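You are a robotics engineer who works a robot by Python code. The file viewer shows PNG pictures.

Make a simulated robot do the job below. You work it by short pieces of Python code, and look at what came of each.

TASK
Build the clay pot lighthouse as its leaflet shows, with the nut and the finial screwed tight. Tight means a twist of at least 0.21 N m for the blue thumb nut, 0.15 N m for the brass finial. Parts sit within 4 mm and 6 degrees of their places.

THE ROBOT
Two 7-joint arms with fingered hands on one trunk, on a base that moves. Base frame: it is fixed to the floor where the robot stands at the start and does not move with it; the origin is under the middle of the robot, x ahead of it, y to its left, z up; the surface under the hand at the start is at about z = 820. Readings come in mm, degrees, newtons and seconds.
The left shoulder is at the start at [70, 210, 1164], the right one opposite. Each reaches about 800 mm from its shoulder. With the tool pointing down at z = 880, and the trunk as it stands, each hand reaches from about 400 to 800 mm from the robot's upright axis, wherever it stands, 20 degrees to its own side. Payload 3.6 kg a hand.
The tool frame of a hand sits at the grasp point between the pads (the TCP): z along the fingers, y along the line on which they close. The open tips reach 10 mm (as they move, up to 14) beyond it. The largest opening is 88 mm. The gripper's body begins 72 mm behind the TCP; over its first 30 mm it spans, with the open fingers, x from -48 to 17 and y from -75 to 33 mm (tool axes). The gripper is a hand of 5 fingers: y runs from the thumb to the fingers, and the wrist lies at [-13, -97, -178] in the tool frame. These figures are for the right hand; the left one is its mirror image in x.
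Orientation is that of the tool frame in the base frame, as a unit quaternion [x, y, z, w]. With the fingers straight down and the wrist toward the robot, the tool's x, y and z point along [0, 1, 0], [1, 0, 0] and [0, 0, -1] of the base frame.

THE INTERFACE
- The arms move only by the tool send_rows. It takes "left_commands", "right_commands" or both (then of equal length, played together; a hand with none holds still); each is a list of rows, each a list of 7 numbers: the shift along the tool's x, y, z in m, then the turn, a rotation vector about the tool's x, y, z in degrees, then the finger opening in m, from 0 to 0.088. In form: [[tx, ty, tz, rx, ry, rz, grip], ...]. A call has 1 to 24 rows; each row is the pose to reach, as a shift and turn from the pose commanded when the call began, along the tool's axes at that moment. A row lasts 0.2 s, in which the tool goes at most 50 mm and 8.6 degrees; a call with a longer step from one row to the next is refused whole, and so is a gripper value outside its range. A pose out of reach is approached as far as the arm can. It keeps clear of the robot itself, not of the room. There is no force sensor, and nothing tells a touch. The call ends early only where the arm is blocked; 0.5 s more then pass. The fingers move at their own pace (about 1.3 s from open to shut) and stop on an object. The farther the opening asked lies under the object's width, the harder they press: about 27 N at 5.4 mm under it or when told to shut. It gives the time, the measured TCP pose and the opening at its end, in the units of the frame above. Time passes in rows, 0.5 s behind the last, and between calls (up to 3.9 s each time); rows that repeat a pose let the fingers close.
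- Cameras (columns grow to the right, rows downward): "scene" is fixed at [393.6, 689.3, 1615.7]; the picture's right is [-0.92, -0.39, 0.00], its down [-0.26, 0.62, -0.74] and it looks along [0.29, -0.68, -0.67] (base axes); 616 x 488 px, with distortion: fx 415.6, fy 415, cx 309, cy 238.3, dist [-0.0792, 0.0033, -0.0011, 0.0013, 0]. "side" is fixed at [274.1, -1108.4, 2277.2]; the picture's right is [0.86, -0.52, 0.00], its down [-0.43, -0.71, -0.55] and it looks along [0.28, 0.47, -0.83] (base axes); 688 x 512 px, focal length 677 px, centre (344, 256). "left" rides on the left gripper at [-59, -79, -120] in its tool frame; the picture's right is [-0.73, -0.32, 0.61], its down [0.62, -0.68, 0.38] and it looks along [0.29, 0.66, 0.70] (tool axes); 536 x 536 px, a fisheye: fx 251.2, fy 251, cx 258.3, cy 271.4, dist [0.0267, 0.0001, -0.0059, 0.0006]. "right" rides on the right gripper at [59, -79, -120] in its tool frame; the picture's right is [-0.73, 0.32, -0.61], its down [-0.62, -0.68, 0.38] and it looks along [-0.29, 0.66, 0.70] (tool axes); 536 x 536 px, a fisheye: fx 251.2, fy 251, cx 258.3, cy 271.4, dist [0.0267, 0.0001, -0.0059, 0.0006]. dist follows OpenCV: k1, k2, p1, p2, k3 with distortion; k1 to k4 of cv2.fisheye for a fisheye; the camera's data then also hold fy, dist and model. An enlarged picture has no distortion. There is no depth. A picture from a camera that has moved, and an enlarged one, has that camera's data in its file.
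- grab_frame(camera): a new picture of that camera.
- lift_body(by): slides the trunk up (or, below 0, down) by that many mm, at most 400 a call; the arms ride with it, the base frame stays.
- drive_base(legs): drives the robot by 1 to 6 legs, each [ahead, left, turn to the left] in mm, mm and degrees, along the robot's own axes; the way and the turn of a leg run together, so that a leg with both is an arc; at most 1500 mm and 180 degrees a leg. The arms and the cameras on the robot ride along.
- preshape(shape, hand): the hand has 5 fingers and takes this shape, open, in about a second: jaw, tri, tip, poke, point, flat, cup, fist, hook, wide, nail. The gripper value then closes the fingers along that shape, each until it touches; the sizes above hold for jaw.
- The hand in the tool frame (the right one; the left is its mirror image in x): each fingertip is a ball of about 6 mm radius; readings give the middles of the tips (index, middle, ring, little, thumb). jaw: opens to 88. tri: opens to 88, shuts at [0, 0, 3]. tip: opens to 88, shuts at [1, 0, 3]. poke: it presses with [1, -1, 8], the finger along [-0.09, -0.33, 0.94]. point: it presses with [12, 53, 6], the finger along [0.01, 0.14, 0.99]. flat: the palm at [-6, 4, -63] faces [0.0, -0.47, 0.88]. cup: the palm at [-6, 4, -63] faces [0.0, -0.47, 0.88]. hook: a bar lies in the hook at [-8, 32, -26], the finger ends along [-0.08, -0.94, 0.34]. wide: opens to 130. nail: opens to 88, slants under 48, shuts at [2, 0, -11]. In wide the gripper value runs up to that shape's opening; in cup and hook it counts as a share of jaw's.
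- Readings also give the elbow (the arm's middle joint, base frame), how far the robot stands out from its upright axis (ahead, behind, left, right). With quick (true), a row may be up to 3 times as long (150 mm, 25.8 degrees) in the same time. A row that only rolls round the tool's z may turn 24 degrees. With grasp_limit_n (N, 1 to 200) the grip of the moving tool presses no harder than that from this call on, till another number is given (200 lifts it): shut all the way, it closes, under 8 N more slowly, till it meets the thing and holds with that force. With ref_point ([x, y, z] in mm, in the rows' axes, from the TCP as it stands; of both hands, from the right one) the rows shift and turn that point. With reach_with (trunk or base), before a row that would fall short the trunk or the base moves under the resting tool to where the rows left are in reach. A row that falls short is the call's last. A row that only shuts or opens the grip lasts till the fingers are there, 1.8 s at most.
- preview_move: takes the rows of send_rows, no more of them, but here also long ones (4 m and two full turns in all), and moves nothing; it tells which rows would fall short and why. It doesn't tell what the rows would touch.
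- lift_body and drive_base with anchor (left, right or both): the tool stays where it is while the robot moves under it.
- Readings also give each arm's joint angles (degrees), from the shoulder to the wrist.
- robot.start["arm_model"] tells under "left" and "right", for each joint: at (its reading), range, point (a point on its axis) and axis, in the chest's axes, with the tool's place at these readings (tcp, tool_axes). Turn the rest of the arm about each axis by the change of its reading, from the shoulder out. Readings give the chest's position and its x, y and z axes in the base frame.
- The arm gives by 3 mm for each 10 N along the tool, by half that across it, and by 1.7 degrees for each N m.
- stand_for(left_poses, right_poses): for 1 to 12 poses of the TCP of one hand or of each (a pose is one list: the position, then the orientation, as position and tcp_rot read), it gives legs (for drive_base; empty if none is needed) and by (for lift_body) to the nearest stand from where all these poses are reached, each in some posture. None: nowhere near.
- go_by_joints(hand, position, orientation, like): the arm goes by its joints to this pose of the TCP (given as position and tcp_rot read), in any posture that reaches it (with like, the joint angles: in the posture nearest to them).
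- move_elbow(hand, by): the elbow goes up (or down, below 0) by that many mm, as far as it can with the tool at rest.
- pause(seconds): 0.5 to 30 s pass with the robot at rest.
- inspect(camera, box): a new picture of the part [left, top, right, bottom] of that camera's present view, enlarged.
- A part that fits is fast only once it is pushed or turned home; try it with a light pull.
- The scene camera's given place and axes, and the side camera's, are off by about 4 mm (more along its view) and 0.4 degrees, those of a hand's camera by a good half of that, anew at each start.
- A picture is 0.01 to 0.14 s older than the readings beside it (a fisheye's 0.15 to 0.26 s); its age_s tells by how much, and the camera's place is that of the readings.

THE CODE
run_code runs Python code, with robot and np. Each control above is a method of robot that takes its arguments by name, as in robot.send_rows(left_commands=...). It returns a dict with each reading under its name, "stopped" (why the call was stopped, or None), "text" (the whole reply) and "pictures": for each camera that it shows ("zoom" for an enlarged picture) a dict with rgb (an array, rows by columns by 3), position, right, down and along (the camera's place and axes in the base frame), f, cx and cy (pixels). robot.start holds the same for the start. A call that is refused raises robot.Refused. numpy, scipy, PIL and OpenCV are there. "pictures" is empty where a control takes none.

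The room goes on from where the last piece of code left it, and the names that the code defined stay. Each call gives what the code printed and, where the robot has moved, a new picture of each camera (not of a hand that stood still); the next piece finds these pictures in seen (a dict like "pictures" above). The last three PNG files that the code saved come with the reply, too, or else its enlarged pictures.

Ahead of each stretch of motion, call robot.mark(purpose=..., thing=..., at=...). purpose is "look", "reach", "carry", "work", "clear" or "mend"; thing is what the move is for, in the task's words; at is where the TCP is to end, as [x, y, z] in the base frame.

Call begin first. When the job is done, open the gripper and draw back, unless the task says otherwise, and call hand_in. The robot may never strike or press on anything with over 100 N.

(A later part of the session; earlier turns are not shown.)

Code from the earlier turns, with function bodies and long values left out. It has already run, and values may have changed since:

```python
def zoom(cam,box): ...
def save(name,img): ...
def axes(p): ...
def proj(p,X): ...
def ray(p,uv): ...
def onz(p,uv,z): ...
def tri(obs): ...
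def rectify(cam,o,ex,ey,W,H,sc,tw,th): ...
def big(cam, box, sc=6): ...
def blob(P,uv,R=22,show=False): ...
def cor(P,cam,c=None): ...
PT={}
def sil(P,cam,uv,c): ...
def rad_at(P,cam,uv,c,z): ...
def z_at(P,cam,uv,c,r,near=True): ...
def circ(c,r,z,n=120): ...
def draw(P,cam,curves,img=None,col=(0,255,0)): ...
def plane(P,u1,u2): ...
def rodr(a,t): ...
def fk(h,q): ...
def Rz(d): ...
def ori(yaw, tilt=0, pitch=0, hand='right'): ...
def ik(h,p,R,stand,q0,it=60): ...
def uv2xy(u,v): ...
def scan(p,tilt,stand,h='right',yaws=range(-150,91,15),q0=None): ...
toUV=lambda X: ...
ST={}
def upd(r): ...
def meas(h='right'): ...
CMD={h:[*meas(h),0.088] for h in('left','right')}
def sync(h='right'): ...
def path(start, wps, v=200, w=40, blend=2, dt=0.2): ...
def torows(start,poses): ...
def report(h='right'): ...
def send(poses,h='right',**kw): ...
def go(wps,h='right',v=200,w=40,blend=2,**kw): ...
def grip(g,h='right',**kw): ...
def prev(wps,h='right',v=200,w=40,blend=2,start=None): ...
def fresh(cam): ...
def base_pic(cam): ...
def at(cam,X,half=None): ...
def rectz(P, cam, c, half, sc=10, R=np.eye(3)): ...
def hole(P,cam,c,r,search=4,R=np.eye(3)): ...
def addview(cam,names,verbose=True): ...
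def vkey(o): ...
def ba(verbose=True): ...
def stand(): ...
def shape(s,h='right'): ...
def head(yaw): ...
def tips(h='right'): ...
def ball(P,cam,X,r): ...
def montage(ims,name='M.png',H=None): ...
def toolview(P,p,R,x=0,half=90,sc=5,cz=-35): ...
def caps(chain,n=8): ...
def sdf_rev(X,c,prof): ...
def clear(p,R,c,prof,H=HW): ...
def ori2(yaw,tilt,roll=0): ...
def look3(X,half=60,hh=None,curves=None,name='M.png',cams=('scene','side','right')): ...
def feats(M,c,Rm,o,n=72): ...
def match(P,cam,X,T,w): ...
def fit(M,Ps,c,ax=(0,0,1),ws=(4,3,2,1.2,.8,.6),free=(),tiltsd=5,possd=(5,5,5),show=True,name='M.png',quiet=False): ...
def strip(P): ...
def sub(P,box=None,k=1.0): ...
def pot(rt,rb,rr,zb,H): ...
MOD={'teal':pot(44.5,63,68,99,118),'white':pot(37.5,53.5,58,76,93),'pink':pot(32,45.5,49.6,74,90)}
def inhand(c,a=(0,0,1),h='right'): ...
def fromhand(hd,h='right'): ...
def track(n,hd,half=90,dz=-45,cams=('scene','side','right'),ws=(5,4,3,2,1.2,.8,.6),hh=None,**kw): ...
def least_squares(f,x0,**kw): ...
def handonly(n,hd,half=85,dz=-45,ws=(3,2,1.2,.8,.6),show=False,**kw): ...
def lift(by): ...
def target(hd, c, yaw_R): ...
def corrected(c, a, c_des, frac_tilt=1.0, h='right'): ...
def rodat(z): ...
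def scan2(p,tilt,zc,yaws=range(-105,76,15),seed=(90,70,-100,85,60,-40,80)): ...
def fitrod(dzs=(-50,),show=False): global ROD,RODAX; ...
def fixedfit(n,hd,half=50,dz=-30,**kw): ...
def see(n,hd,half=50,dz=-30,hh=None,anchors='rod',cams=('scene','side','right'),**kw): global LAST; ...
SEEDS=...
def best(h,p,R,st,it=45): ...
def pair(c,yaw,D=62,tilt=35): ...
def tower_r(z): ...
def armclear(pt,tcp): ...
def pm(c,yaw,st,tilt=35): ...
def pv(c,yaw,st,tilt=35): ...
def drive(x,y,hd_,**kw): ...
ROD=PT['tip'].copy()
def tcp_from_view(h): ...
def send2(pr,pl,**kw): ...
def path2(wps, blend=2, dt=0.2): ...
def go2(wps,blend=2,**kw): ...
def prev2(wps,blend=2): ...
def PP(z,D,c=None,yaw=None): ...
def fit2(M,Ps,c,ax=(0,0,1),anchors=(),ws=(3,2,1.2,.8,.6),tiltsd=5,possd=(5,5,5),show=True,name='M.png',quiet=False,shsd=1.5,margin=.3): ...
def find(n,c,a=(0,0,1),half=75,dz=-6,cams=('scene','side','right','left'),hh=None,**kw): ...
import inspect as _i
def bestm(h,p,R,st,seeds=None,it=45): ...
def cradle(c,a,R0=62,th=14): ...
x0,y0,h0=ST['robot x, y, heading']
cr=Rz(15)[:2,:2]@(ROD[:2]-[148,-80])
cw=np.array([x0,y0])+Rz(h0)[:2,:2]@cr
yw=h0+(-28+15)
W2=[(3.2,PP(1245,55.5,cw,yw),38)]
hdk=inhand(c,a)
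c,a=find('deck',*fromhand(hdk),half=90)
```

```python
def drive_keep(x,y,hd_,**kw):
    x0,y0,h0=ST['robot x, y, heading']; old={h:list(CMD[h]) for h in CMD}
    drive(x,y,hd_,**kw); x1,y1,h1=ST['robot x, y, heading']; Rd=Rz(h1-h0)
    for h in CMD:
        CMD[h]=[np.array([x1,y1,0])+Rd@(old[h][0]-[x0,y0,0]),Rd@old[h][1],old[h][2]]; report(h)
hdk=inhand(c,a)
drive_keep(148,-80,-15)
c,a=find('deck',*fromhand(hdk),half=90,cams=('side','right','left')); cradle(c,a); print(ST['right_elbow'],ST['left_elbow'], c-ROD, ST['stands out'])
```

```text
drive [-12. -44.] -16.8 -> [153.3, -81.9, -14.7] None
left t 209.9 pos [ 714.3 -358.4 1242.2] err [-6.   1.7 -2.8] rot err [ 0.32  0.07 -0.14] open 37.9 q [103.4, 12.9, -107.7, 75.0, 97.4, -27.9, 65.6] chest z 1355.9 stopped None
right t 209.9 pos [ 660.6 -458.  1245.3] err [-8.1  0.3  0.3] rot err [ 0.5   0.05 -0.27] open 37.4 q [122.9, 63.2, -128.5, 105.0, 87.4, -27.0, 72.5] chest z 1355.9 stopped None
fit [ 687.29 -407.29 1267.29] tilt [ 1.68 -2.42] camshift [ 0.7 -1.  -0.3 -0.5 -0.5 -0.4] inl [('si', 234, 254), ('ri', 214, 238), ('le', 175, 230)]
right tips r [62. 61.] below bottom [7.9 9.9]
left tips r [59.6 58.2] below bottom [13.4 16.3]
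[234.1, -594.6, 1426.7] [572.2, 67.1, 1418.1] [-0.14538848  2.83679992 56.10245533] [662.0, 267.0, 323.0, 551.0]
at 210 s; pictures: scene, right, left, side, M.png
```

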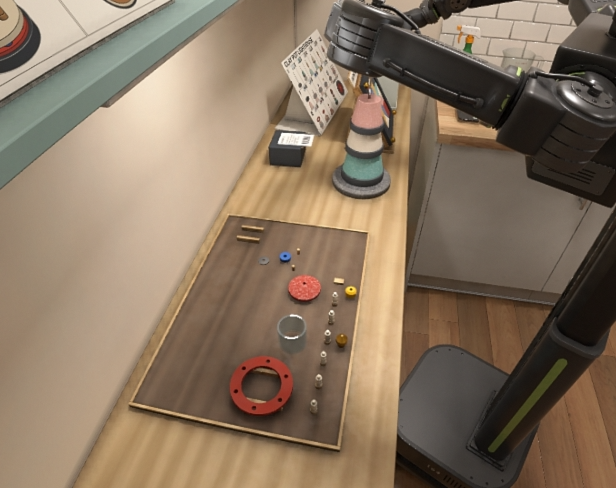

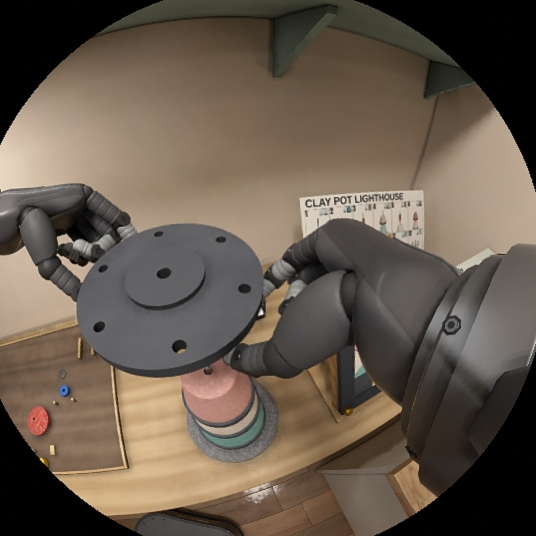

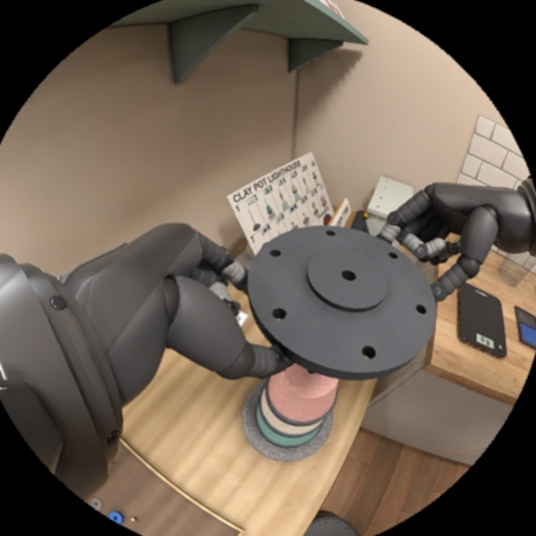

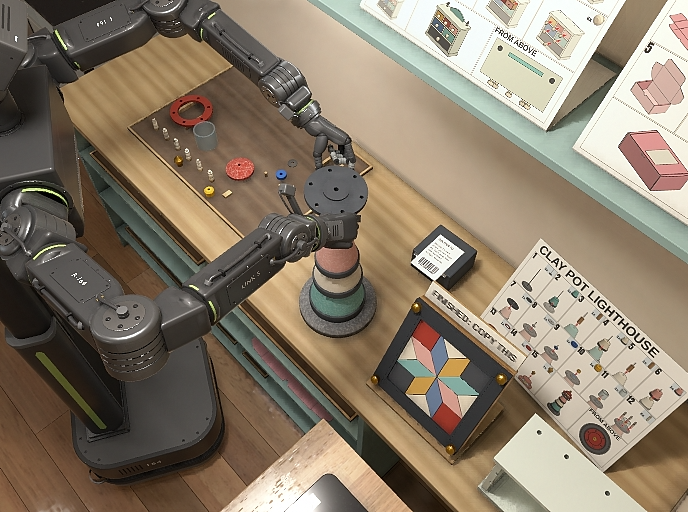

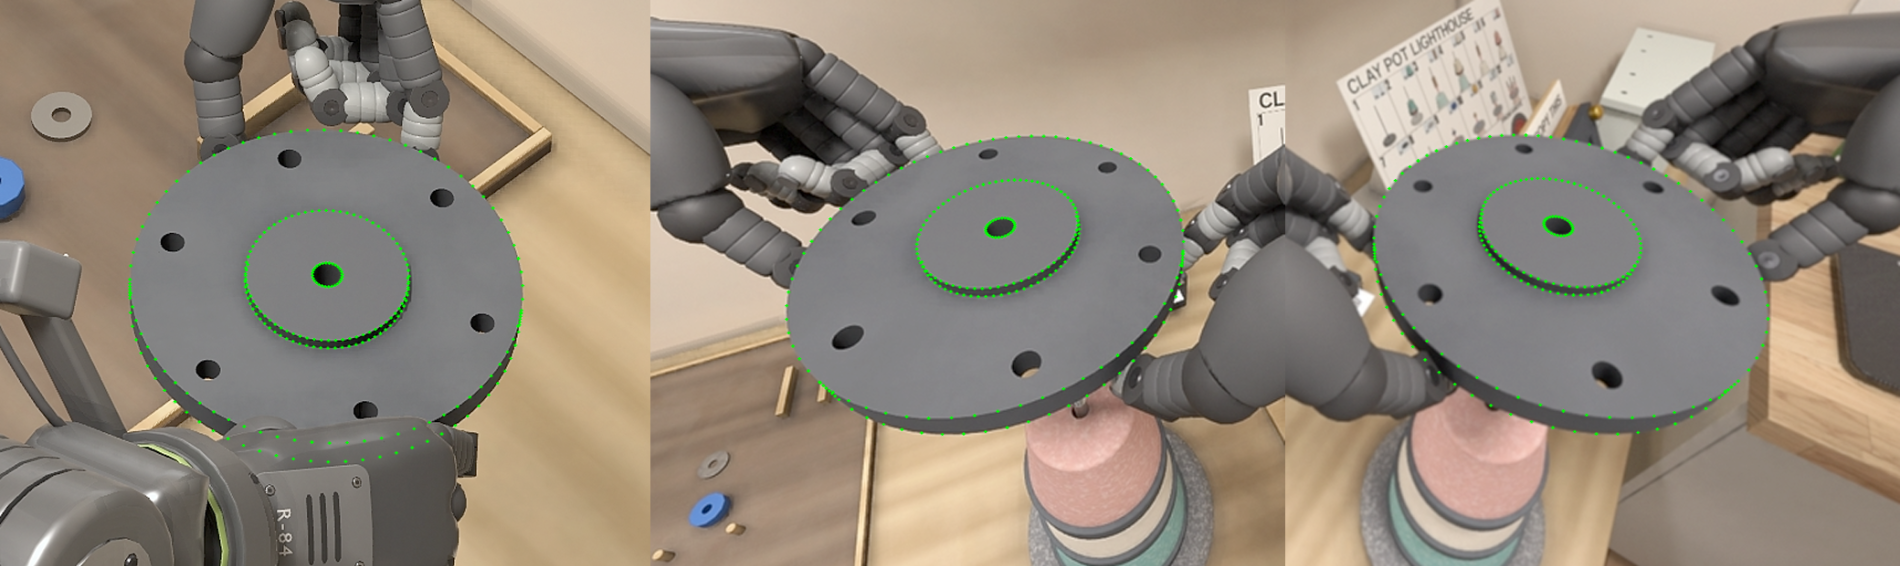

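```python
for h in CMD: CMD[h][0]=CMD[h][0]+[-6.1,1.2,0]
def corr2(c,a,c_des,ft=1.0,dyaw=0):
    out={}
    for h in CMD:
        p,R=corrected(c,a,c_des,ft,h); out[h]=(np.array(c_des)+Rz(dyaw)@(p-c_des),Rz(dyaw)@R)
    return out
hdk=inhand(c,a)
go2([(1.2,corr2(c,a,rodat(1230)),38)])
c,a=find('deck',*fromhand(hdk),half=90,cams=('side','right','left')); cradle(c,a); print(c-ROD)
P=at('scene',ROD); save('S.png',P['rgb'])
```

```text
right t 211.9 pos [ 661.7 -461.3 1208.9] err [-1.6 -0.4 -0.2] rot err [ 0.57  0.43 -0.25] open 37.7 q [113.3, 65.0, -122.6, 105.7, 74.9, -25.5, 77.9] chest z 1355.4 stopped None
left t 211.9 pos [ 715.1 -363.8 1203.8] err [ 0.1 -1.1 -2.7] rot err [ 0.45  0.36 -0.14] open 37.7 q [100.0, 12.6, -111.0, 75.7, 89.5, -20.6, 71.4] chest z 1355.4 stopped None
fit [ 687.97 -409.05 1229.32] tilt [ 0.85 -0.12] camshift [ 1.   0.2 -1.1 -1.1  0.6  1.8] inl [('si', 228, 253), ('ri', 213, 229), ('le', 181, 229)]
right tips r [62.7 61.4] below bottom [ 7.8 10.2]
left tips r [57.9 55.6] below bottom [12.1 15.4]
[ 0.54059091  1.07707097 18.13655698]
at 212 s; pictures: scene, right, left, side, M.png, S.png
```

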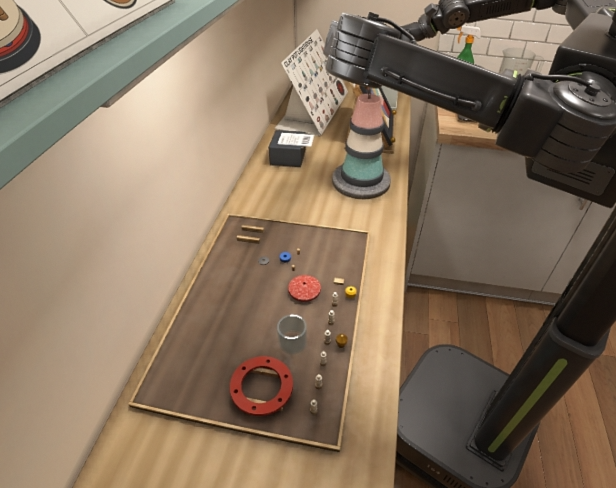

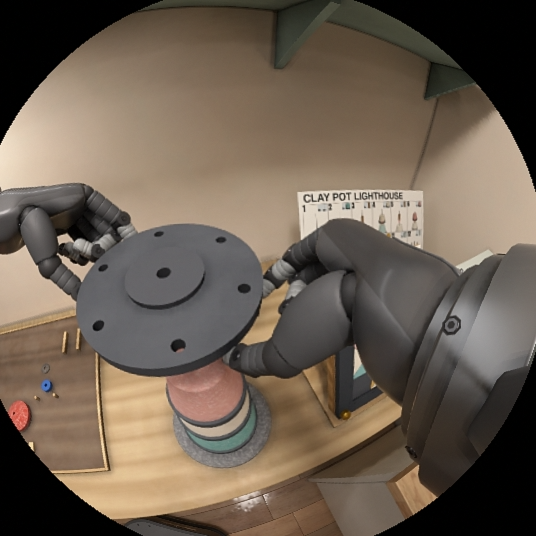

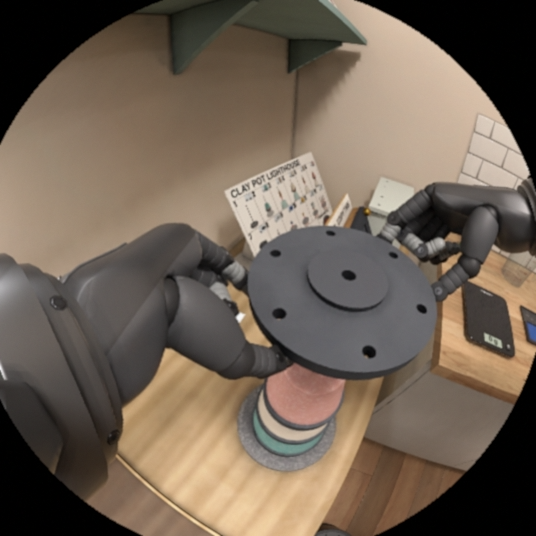

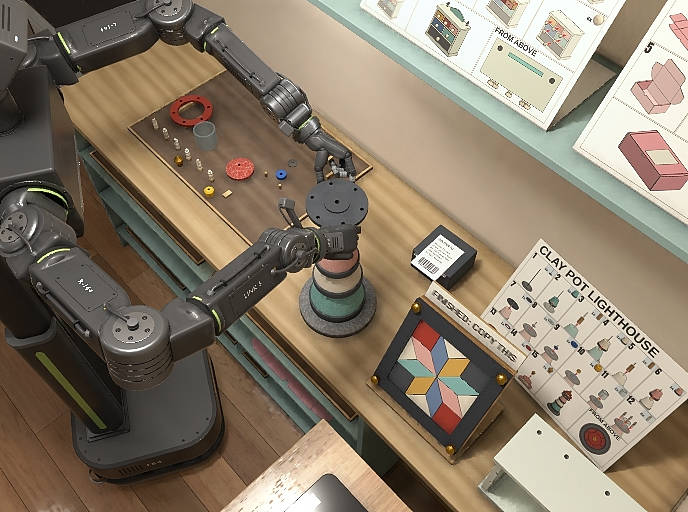

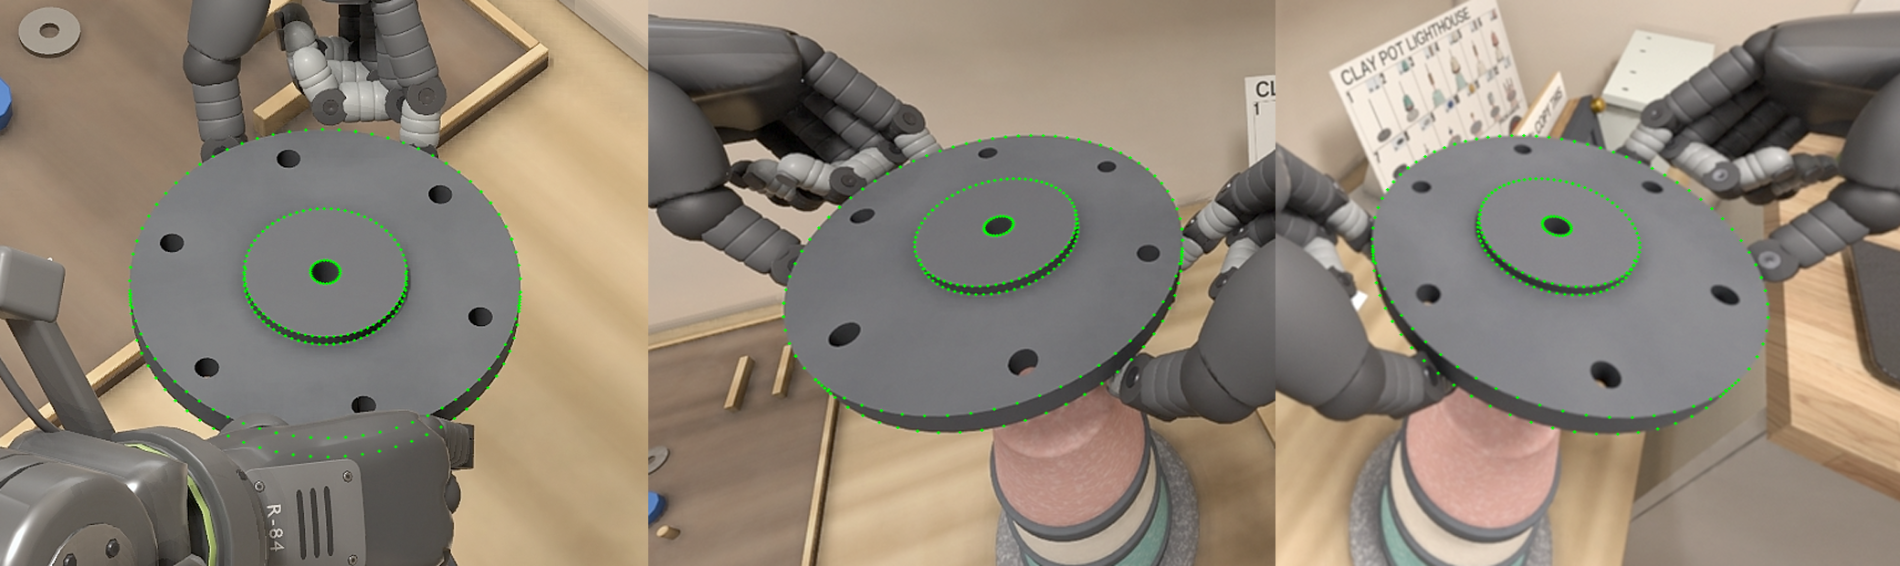

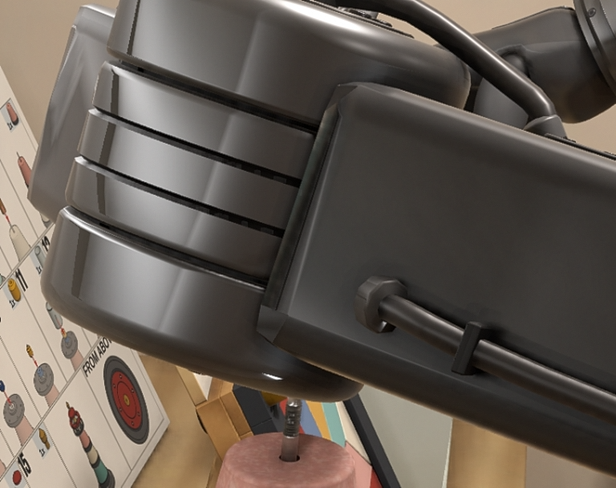

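```python
robot.mark(purpose='carry',thing='black deck',at=[662,-461,1103])
hdk=inhand(c,a)
def dz2(pr,d): return {h:(pr[h][0]+np.array(d,float),pr[h][1]) for h in pr}
T0=corr2(c,a,rodat(1228),ft=0.7)
go2([(0.3,T0,38),(0.8,dz2(T0,[0,0,-12]),38),(0.6,dz2(T0,[0,0,-30]),38)])
c,a=find('deck',*fromhand(hdk),half=90,cams=('side','right','left'),anchors=[(MOD['rod'],ROD)]); cradle(c,a); print(c-ROD)
```

```text
right t 214.6 pos [ 661.1 -462.1 1177. ] err [-1.9 -0.1 -0.6] rot err [ 0.33  0.36 -0.18] open 38.1 q [107.9, 64.9, -121.8, 105.2, 66.7, -22.0, 83.3] chest z 1354.6 stopped None
left t 214.6 pos [ 714.  -363.  1173.5] err [-0.7  0.8 -1.9] rot err [ 0.34  0.28 -0.15] open 39.0 q [98.2, 11.4, -114.4, 74.9, 84.6, -16.5, 75.9] chest z 1354.6 stopped None
fit [ 687.39 -409.95 1198.64] tilt [ 0.16 -0.53] camshift [ 0.3  0.8  0.3 -1.2 -0.5  0.2] inl [('si', 219, 247), ('ri', 215, 230), ('ri*', 46, 154), ('le', 189, 234), ('le*', 20, 127)]
right tips r [62.7 61.7] below bottom [ 8.2 10.9]
left tips r [58.1 56.7] below bottom [12.3 14.3]
[ -0.04281154   0.18044973 -12.54584169]
at 215 s; pictures: scene, right, left, side, M.png
```

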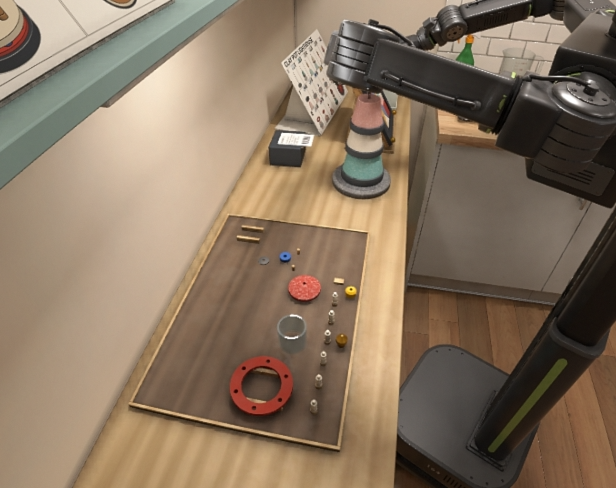

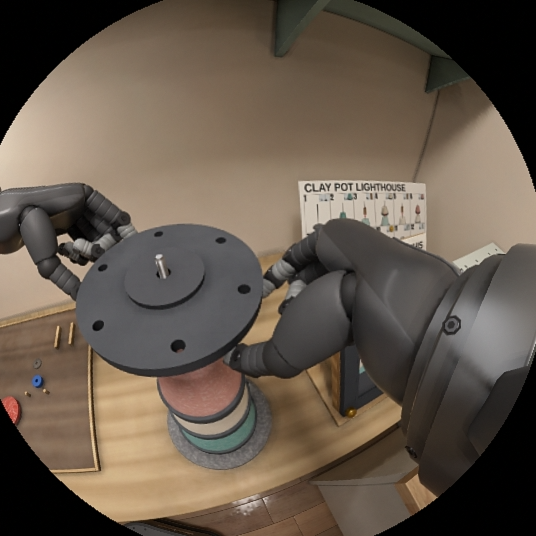

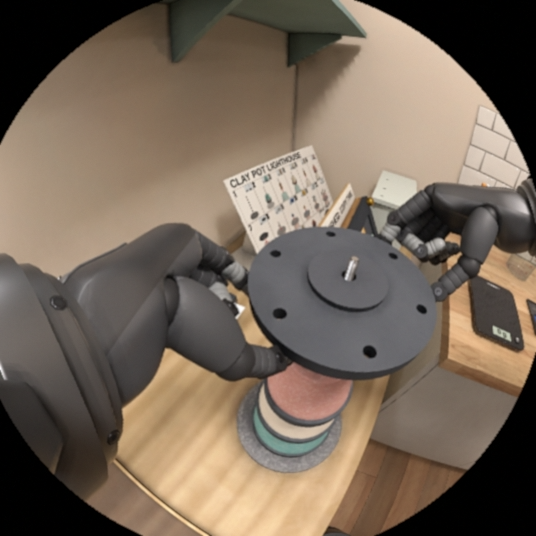

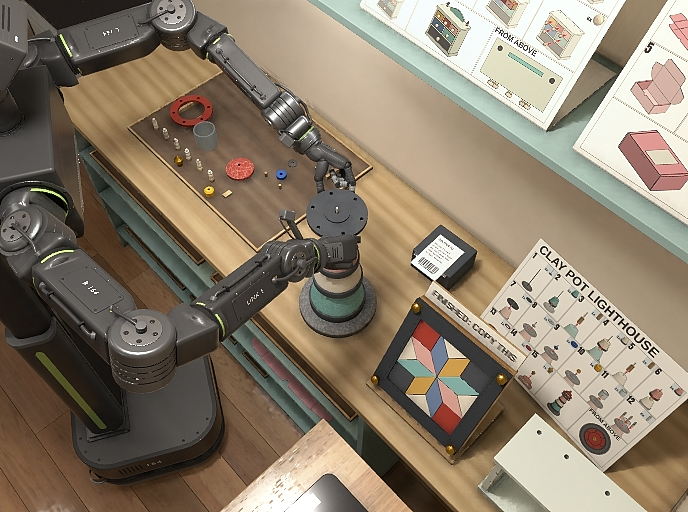

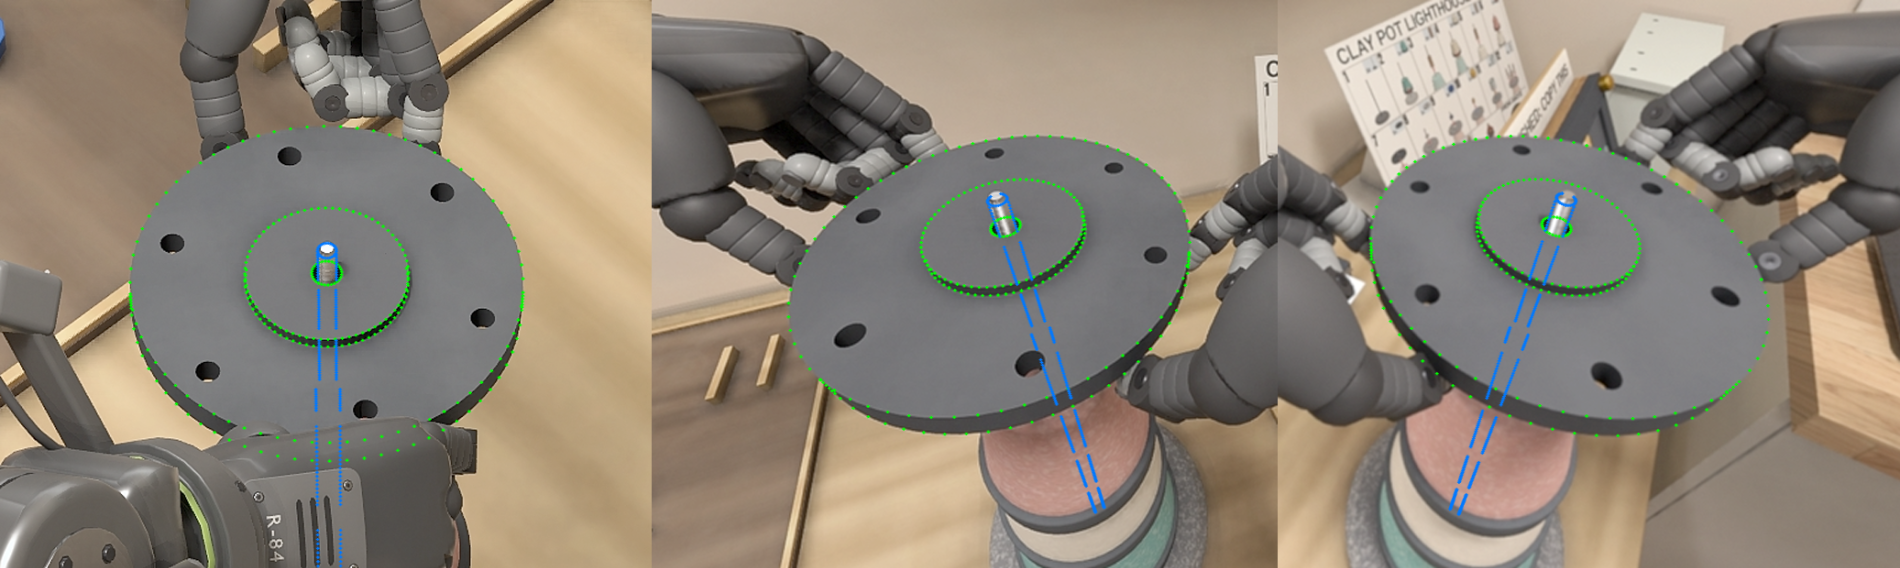

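```python
cur=lambda:{h:(CMD[h][0].copy(),CMD[h][1].copy()) for h in CMD}
T0=cur()
go2([(0.8,dz2(T0,[0,0,-42]),38),(1.4,dz2(T0,[0,0,-76]),38)])
c,a=find('deck',rodat(1126),(0,0,1),half=90,cams=('scene','side','right','left'),anchors=[(MOD['rod'],ROD)]); cradle(c,a); print(c-ROD)
```

```text
right t 217.6 pos [ 662.  -462.  1099.7] err [-1.  -0.  -1.9] rot err [ 0.33  0.36 -0.18] open 38.1 q [91.2, 63.2, -115.0, 100.9, 47.4, -16.7, 95.9] chest z 1354.9 stopped None
left t 217.6 pos [ 714.7 -364.3 1097.1] err [ 0.  -0.5 -2.3] rot err [ 0.34  0.28 -0.15] open 37.5 q [87.5, 9.9, -113.1, 69.5, 73.0, -13.1, 79.2] chest z 1354.9 stopped None
fit [ 687.38 -409.61 1125.17] tilt [-0.05  0.04] camshift [ 0.3 -0.3 -0.4  0.5 -0.6  0.5] inl [('sc', 34, 99), ('si', 217, 253), ('ri', 197, 228), ('ri*', 114, 200), ('le', 169, 229), ('le*', 109, 187)]
right tips r [62.7 61. ] below bottom [12.6 14.9]
left tips r [57.8 56.5] below bottom [15.  17.7]
[-5.23552054e-02  5.20623318e-01 -8.60199452e+01]
at 218 s; pictures: scene, right, left, side, M.png
```

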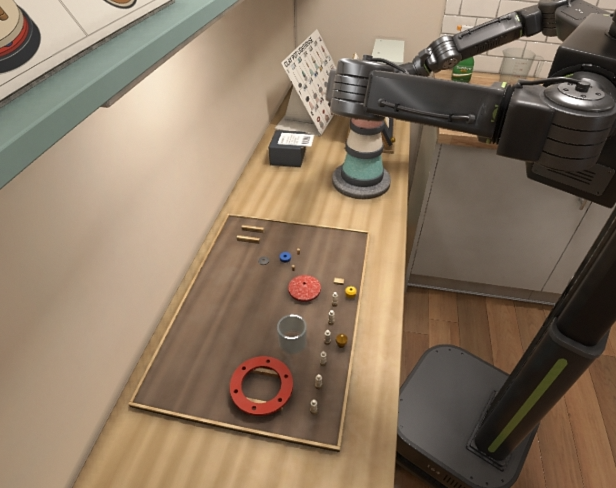

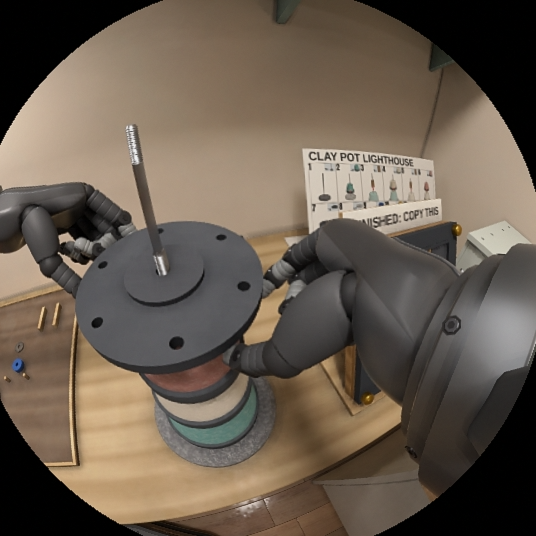

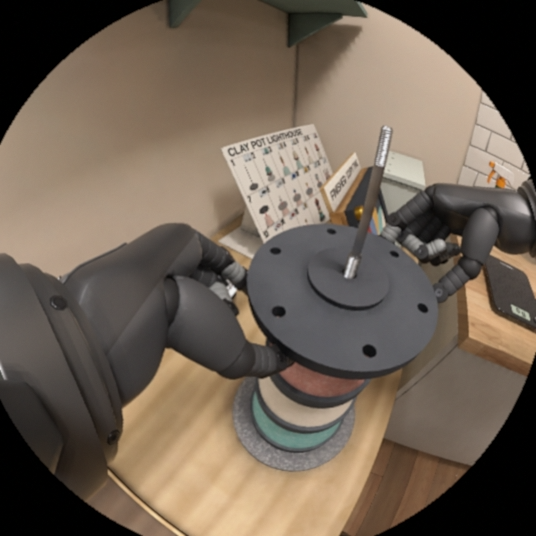

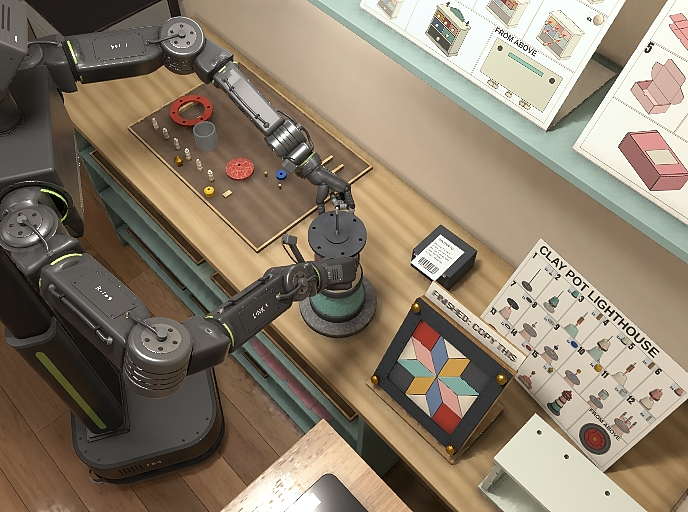

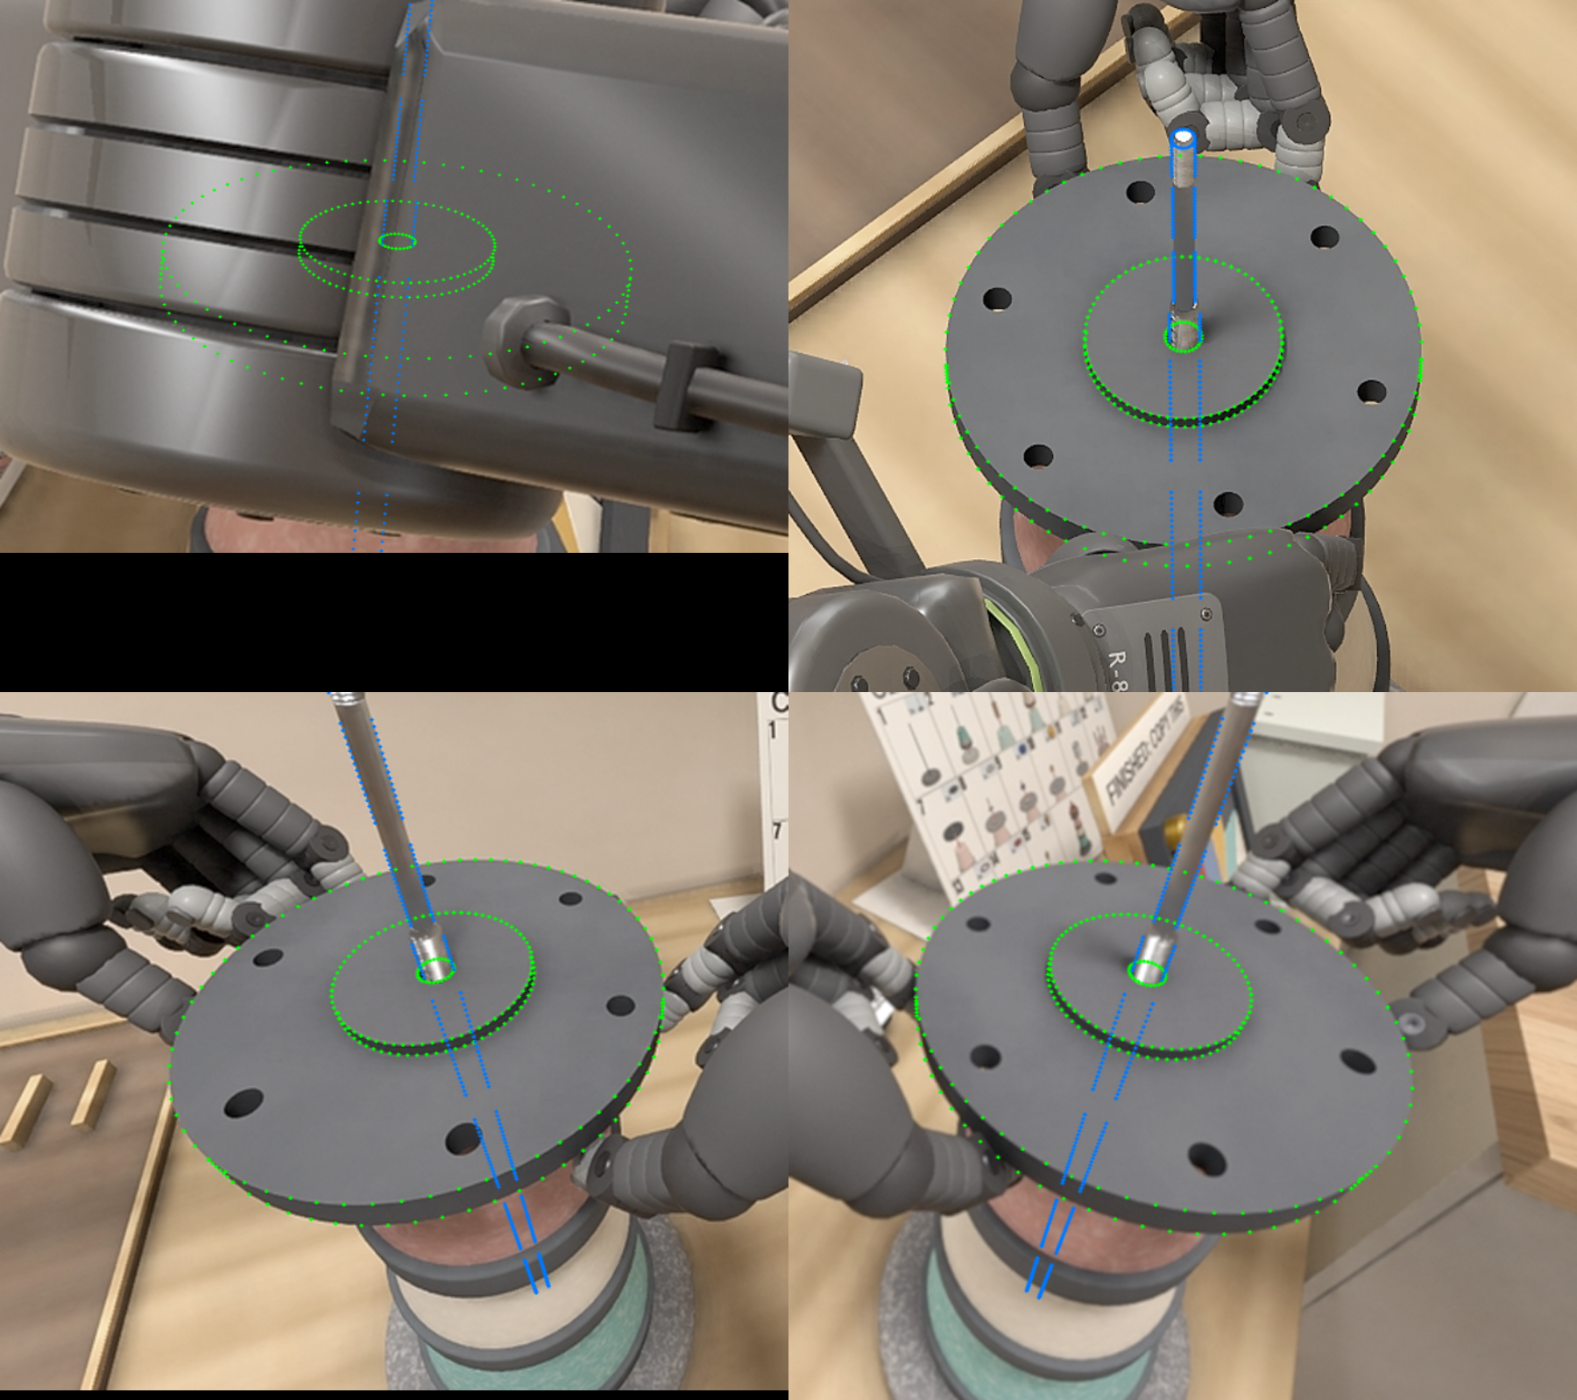

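```python
DECK=c.copy()
Ps=find.Ps; Pside=[P for P in Ps if P['cam']=='side'][0]
HOLES=[]
for k in range(6):
    az=np.radians(12.5+60*k); g=np.array([DECK[0]+50.9*np.cos(az),DECK[1]+50.9*np.sin(az),DECK[2]-3.95])
    uv,X,r_,e=hole(Pside,'side',g,3.8,search=6); HOLES.append(X); d=X-DECK
    print(k,X.round(2),round(r_,2),round(e,2),'az',np.degrees(np.arctan2(d[1],d[0])).round(1),'r',np.hypot(*d[:2]).round(2))
st=stand(); print(st)
def scanh(h,p,tilt,st,yaws,pitch=0):
    out=''
    for y in yaws:
        b=bestm(h,np.array(p,float),ori(y,tilt,pitch,hand=h),st,SEEDS[h][:2]); out+=' %3d/%-3d'%(b[2],b[0][5]) if b else '    .   '
    return out
Y=list(range(-90,76,15)); print('                ',''.join('%7d '%y for y in Y))
for zc in (1300,1355,1398):
    s=st[:3]+(zc,)
    print(zc,'washer   t0',scanh('left',[808,39,835],0,s,Y))
    print(zc,'rodtop   t0',scanh('left',rodat(1218),0,s,Y))
    print(zc,'nut     t28',scanh('left',[758,13,838],28,s,Y))
    print(zc,'rodtop  t28',scanh('left',rodat(1222),28,s,Y))
    print(zc,'seat    t28',scanh('left',rodat(1140),28,s,Y))
    print(zc,'seat R  t28',scanh('right',rodat(1140),28,s,Y))
```

```text
0 [ 737.28 -398.83 1121.22] 3.82 0.02 az 12.2 r 51.05
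1 [ 703.09 -361.02 1121.22] 3.82 0.03 az 72.1 r 51.07
2 [ 653.19 -371.76 1121.22] 3.8 0.04 az 132.1 r 51.01
3 [ 637.52 -420.35 1121.22] 3.82 0.04 az -167.8 r 51.0
4 [ 671.74 -458.15 1121.22] 3.82 0.03 az -107.9 r 51.0
5 [ 721.64 -447.38 1121.22] 3.81 0.04 az -47.8 r 51.0
(156.2, -83.7, -14.7, 1354.9)
                     -90     -75     -60     -45     -30     -15       0      15      30      45      60      75 
1300 washer   t0     .     23/48   41/-39  54/-24  50/-20  50/-30  39/-41  28/-52  19/-61  13/-67   9/-71   5/-75
1300 rodtop   t0     .     10/-61  12/-59  10/-62   7/-66   1/-72    .       .       .       .       .       .   
1300 nut     t28     .       .       .     38/40   48/-32  29/2    61/-18  46/-34  30/-50  15/-65   4/-76   0/-80
1300 rodtop  t28     .       .     12/-63  20/-53  22/-52  21/-57  17/-62  10/-68   1/-75    .       .       .   
1300 seat    t28     .       .     14/-56  21/-46  23/-47  22/-55  18/-62  11/-69   2/-75    .       .       .   
1300 seat R  t28    2/-78   4/-76  10/-70  18/-62  28/-52  35/-45  34/-46  24/-56  12/-68   0/-80    .       .   
1355 washer   t0     .       .       .     29/17    9/1    51/-22  47/-33  36/-44  27/-53  21/-59   9/-59    .   
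1355 rodtop   t0    5/-64  12/-56  13/-56  12/-59   8/-64   2/-70    .       .       .       .       .       .   
1355 nut     t28     .       .       .       .     37/27   36/7    63/-11  53/-27  38/-42  24/-56  14/-66   8/-72
1355 rodtop  t28     .       .     13/-58  21/-49  23/-49  22/-56  18/-62  11/-69   2/-75    .       .       .   
1355 seat    t28     .       .     12/-53  20/-42  23/-43  21/-52  18/-62  10/-70   3/-76    .       .       .   
1355 seat R  t28    0/-80   3/-77  10/-70  20/-60  33/-47  41/-39  40/-40  28/-52  15/-65   2/-78    .       .   
1398 washer   t0     .       .       .       .     21/11   32/-13  35/-25  33/-35  23/-42    .       .       .   
1398 rodtop   t0    6/-60  12/-53  13/-53  12/-57   8/-63   3/-69    .       .       .       .       .       .   
1398 nut     t28     .       .       .       .       .     36/15   49/-4   56/-20  45/-35  33/-47  23/-57  15/-65
1398 rodtop  t28     .       .     13/-55  21/-45  23/-46  22/-55  18/-62  11/-69   2/-76    .       .       .   
1398 seat    t28     .       .      8/-51  19/-39  22/-40  21/-49  17/-62  11/-69   2/-77    .       .       .   
1398 seat R  t28    0/-81   2/-78  10/-70  23/-57  36/-44  46/-34  45/-35  31/-49  17/-63   3/-77    .       .
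at 218 s; pictures: none, as the robot has not moved
```

```python
HOLES=np.array(HOLES)
robot.mark(purpose='clear',thing='black deck',at=[636,-510,1100])
T0=cur(); hv=head(-28)
T1={'right':(T0['right'][0]-hv*30+[0,0,-2],T0['right'][1]),'left':(T0['left'][0]+hv*30+[0,0,-2],T0['left'][1])}
T2={'right':(T0['right'][0]-hv*55+[0,0,15],T0['right'][1]),'left':(T0['left'][0]+hv*70+[0,0,0],T0['left'][1])}
go2([(0.5,T1,38),(0.4,T2,38)])
robot.mark(purpose='reach',thing='washer',at=[808,39,875])
RW=ori(-5,0,hand='left')
W=[([790,-60,960],ori(-10,10,hand='left'),38),([808,39,880],RW,38)]
prev(W,'left',v=240); go(W,'left',v=240)
shape('nail','left')
```

```text
right t 220.0 pos [ 635.8 -510.8 1115.6] err [-1.4 -0.2 -1. ] rot err [0.41 0.36 0.01] open 38.1 q [106.8, 67.9, -131.8, 100.1, 73.3, -9.8, 71.7] chest z 1353.5 stopped None
left t 220.0 pos [ 747.8 -301.5 1097. ] err [ 0.3  0.5 -2.4] rot err [ 0.34  0.28 -0.15] open 37.5 q [86.1, 19.5, -109.6, 71.8, 93.8, -13.9, 52.2] chest z 1353.5 stopped None
11 rows; every row is in reach
left fingertips at the last pose, as now bent (base frame): [[834.0, 39.0, 877.0], [806.0, 48.0, 919.0], [805.0, 62.0, 926.0], [804.0, 72.0, 932.0], [783.0, 43.0, 877.0]]
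left t 223.5 pos [807.9  42.  878.2] err [-0.1  3.  -1.8] rot err [ 0.25  0.23 -0.27] open 37.5 q [70.9, 37.4, -119.4, 67.2, 34.8, -30.1, 88.8] chest z 1356.0 stopped None
nail 82.4 [[0.3, 49.1, 2.2], [6.7, -3.1, -40.2], [21.7, -6.3, -45.5], [31.0, -7.3, -51.7], [-0.1, -50.6, 1.3]]
at 224 s; pictures: scene, right, left, side
```

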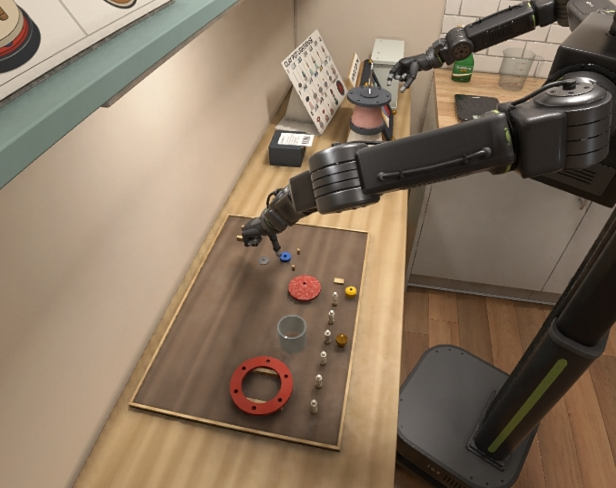

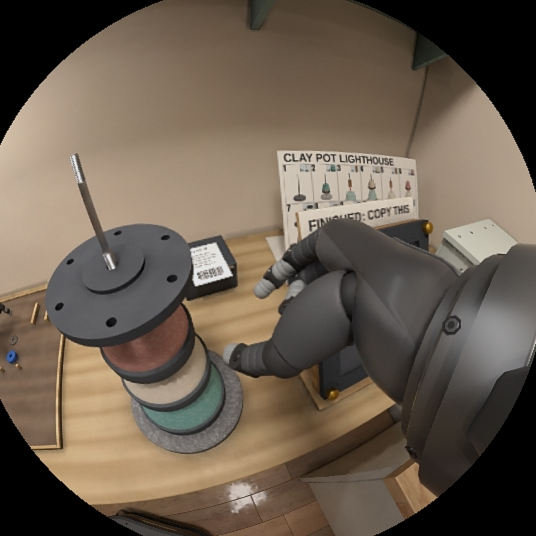

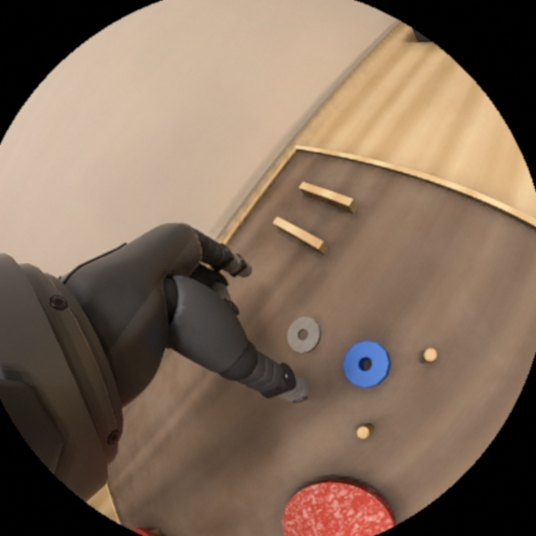

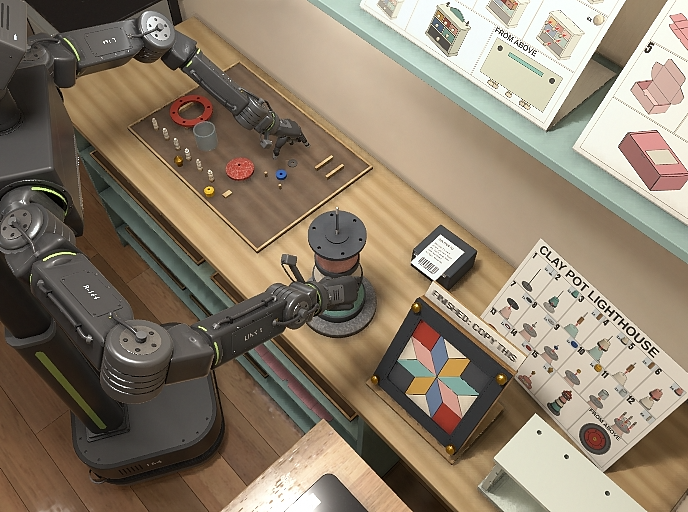

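```python
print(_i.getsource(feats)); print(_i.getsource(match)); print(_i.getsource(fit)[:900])
MOD['washer']=dict(prof=np.array([[4.45,-2.8],[4.45,0],[13.7,0],[13.7,-2.8],[4.45,-2.8]]),edges=[1,2,3],sides=[])
MOD['nut']=dict(prof=np.array([[4.4,-6.],[4.4,0],[14.3,0],[14.3,-13],[4.4,-13]]),edges=[1,2,3],sides=[2])
cw_,aw=find('washer',PT['washer'],half=25,dz=0,cams=('scene','side','left'),tiltsd=.3,name='M1.png')
cn,an=find('nut',PT['nut'],half=25,dz=-5,cams=('scene','side','left'),tiltsd=.3,name='M2.png')
report('left')
```

```text
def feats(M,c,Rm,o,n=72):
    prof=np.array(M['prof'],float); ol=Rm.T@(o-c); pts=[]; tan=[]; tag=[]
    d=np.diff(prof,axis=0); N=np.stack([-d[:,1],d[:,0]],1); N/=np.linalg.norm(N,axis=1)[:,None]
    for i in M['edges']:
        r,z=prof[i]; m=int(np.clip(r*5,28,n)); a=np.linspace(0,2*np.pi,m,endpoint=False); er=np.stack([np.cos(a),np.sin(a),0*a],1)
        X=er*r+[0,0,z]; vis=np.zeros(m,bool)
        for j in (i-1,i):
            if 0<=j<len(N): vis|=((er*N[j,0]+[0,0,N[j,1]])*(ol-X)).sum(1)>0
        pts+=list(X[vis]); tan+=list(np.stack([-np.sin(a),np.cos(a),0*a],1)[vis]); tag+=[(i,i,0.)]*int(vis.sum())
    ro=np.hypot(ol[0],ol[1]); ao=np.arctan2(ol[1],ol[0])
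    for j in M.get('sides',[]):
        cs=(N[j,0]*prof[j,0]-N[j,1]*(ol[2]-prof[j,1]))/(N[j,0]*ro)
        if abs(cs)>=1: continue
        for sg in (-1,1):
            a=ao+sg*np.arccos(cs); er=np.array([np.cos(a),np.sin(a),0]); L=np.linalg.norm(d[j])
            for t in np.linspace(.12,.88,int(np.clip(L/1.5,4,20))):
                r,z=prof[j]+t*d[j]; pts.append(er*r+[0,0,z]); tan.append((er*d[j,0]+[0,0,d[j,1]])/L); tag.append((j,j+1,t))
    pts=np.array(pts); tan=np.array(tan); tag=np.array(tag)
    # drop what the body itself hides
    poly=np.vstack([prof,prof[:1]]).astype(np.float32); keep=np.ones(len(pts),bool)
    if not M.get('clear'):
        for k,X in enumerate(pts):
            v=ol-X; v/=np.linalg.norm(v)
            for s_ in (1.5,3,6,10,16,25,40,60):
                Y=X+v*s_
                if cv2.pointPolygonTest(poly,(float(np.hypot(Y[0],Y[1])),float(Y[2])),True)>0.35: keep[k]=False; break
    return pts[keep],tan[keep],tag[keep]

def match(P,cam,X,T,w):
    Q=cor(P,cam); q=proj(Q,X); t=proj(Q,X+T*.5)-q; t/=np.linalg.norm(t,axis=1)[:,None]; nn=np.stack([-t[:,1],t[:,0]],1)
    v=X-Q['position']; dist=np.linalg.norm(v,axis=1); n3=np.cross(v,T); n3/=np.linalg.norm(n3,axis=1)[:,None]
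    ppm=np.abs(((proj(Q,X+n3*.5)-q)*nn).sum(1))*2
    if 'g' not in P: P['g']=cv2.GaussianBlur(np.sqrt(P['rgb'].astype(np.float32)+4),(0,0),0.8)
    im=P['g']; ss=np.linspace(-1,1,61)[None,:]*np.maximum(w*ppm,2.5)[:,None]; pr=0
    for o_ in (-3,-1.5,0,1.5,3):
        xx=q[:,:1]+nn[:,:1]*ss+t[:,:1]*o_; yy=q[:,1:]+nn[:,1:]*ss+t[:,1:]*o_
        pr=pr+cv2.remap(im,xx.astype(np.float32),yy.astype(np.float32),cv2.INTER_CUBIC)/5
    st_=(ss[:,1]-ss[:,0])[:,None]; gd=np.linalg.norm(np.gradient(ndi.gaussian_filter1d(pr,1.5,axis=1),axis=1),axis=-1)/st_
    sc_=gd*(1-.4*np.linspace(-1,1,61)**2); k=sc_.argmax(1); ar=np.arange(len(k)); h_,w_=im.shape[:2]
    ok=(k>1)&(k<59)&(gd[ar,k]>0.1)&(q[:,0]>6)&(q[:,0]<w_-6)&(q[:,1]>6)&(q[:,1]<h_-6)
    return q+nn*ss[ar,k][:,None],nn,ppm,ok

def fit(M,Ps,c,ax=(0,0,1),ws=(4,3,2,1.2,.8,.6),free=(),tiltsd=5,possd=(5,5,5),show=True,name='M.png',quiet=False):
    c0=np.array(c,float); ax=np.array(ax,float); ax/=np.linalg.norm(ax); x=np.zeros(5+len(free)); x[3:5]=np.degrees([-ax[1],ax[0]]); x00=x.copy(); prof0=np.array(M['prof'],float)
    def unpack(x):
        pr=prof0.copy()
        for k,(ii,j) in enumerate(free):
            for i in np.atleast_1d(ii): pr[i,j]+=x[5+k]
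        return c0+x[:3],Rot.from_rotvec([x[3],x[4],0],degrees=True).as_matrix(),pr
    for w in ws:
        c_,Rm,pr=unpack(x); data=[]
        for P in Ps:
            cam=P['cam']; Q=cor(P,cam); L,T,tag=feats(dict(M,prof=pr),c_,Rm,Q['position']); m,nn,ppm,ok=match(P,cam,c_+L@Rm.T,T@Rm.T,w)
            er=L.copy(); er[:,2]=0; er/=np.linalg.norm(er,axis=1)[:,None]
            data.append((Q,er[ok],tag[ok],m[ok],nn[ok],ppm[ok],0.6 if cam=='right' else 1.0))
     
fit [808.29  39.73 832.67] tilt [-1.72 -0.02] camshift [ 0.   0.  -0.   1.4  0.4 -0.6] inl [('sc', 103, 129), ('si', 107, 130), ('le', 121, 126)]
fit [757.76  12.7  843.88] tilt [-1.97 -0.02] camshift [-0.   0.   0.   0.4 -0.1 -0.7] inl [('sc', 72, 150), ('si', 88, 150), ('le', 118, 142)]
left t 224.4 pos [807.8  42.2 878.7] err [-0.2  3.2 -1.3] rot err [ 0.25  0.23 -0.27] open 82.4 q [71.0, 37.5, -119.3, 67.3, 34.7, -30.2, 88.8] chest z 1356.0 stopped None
at 224 s; pictures: M1.png, M2.png
```

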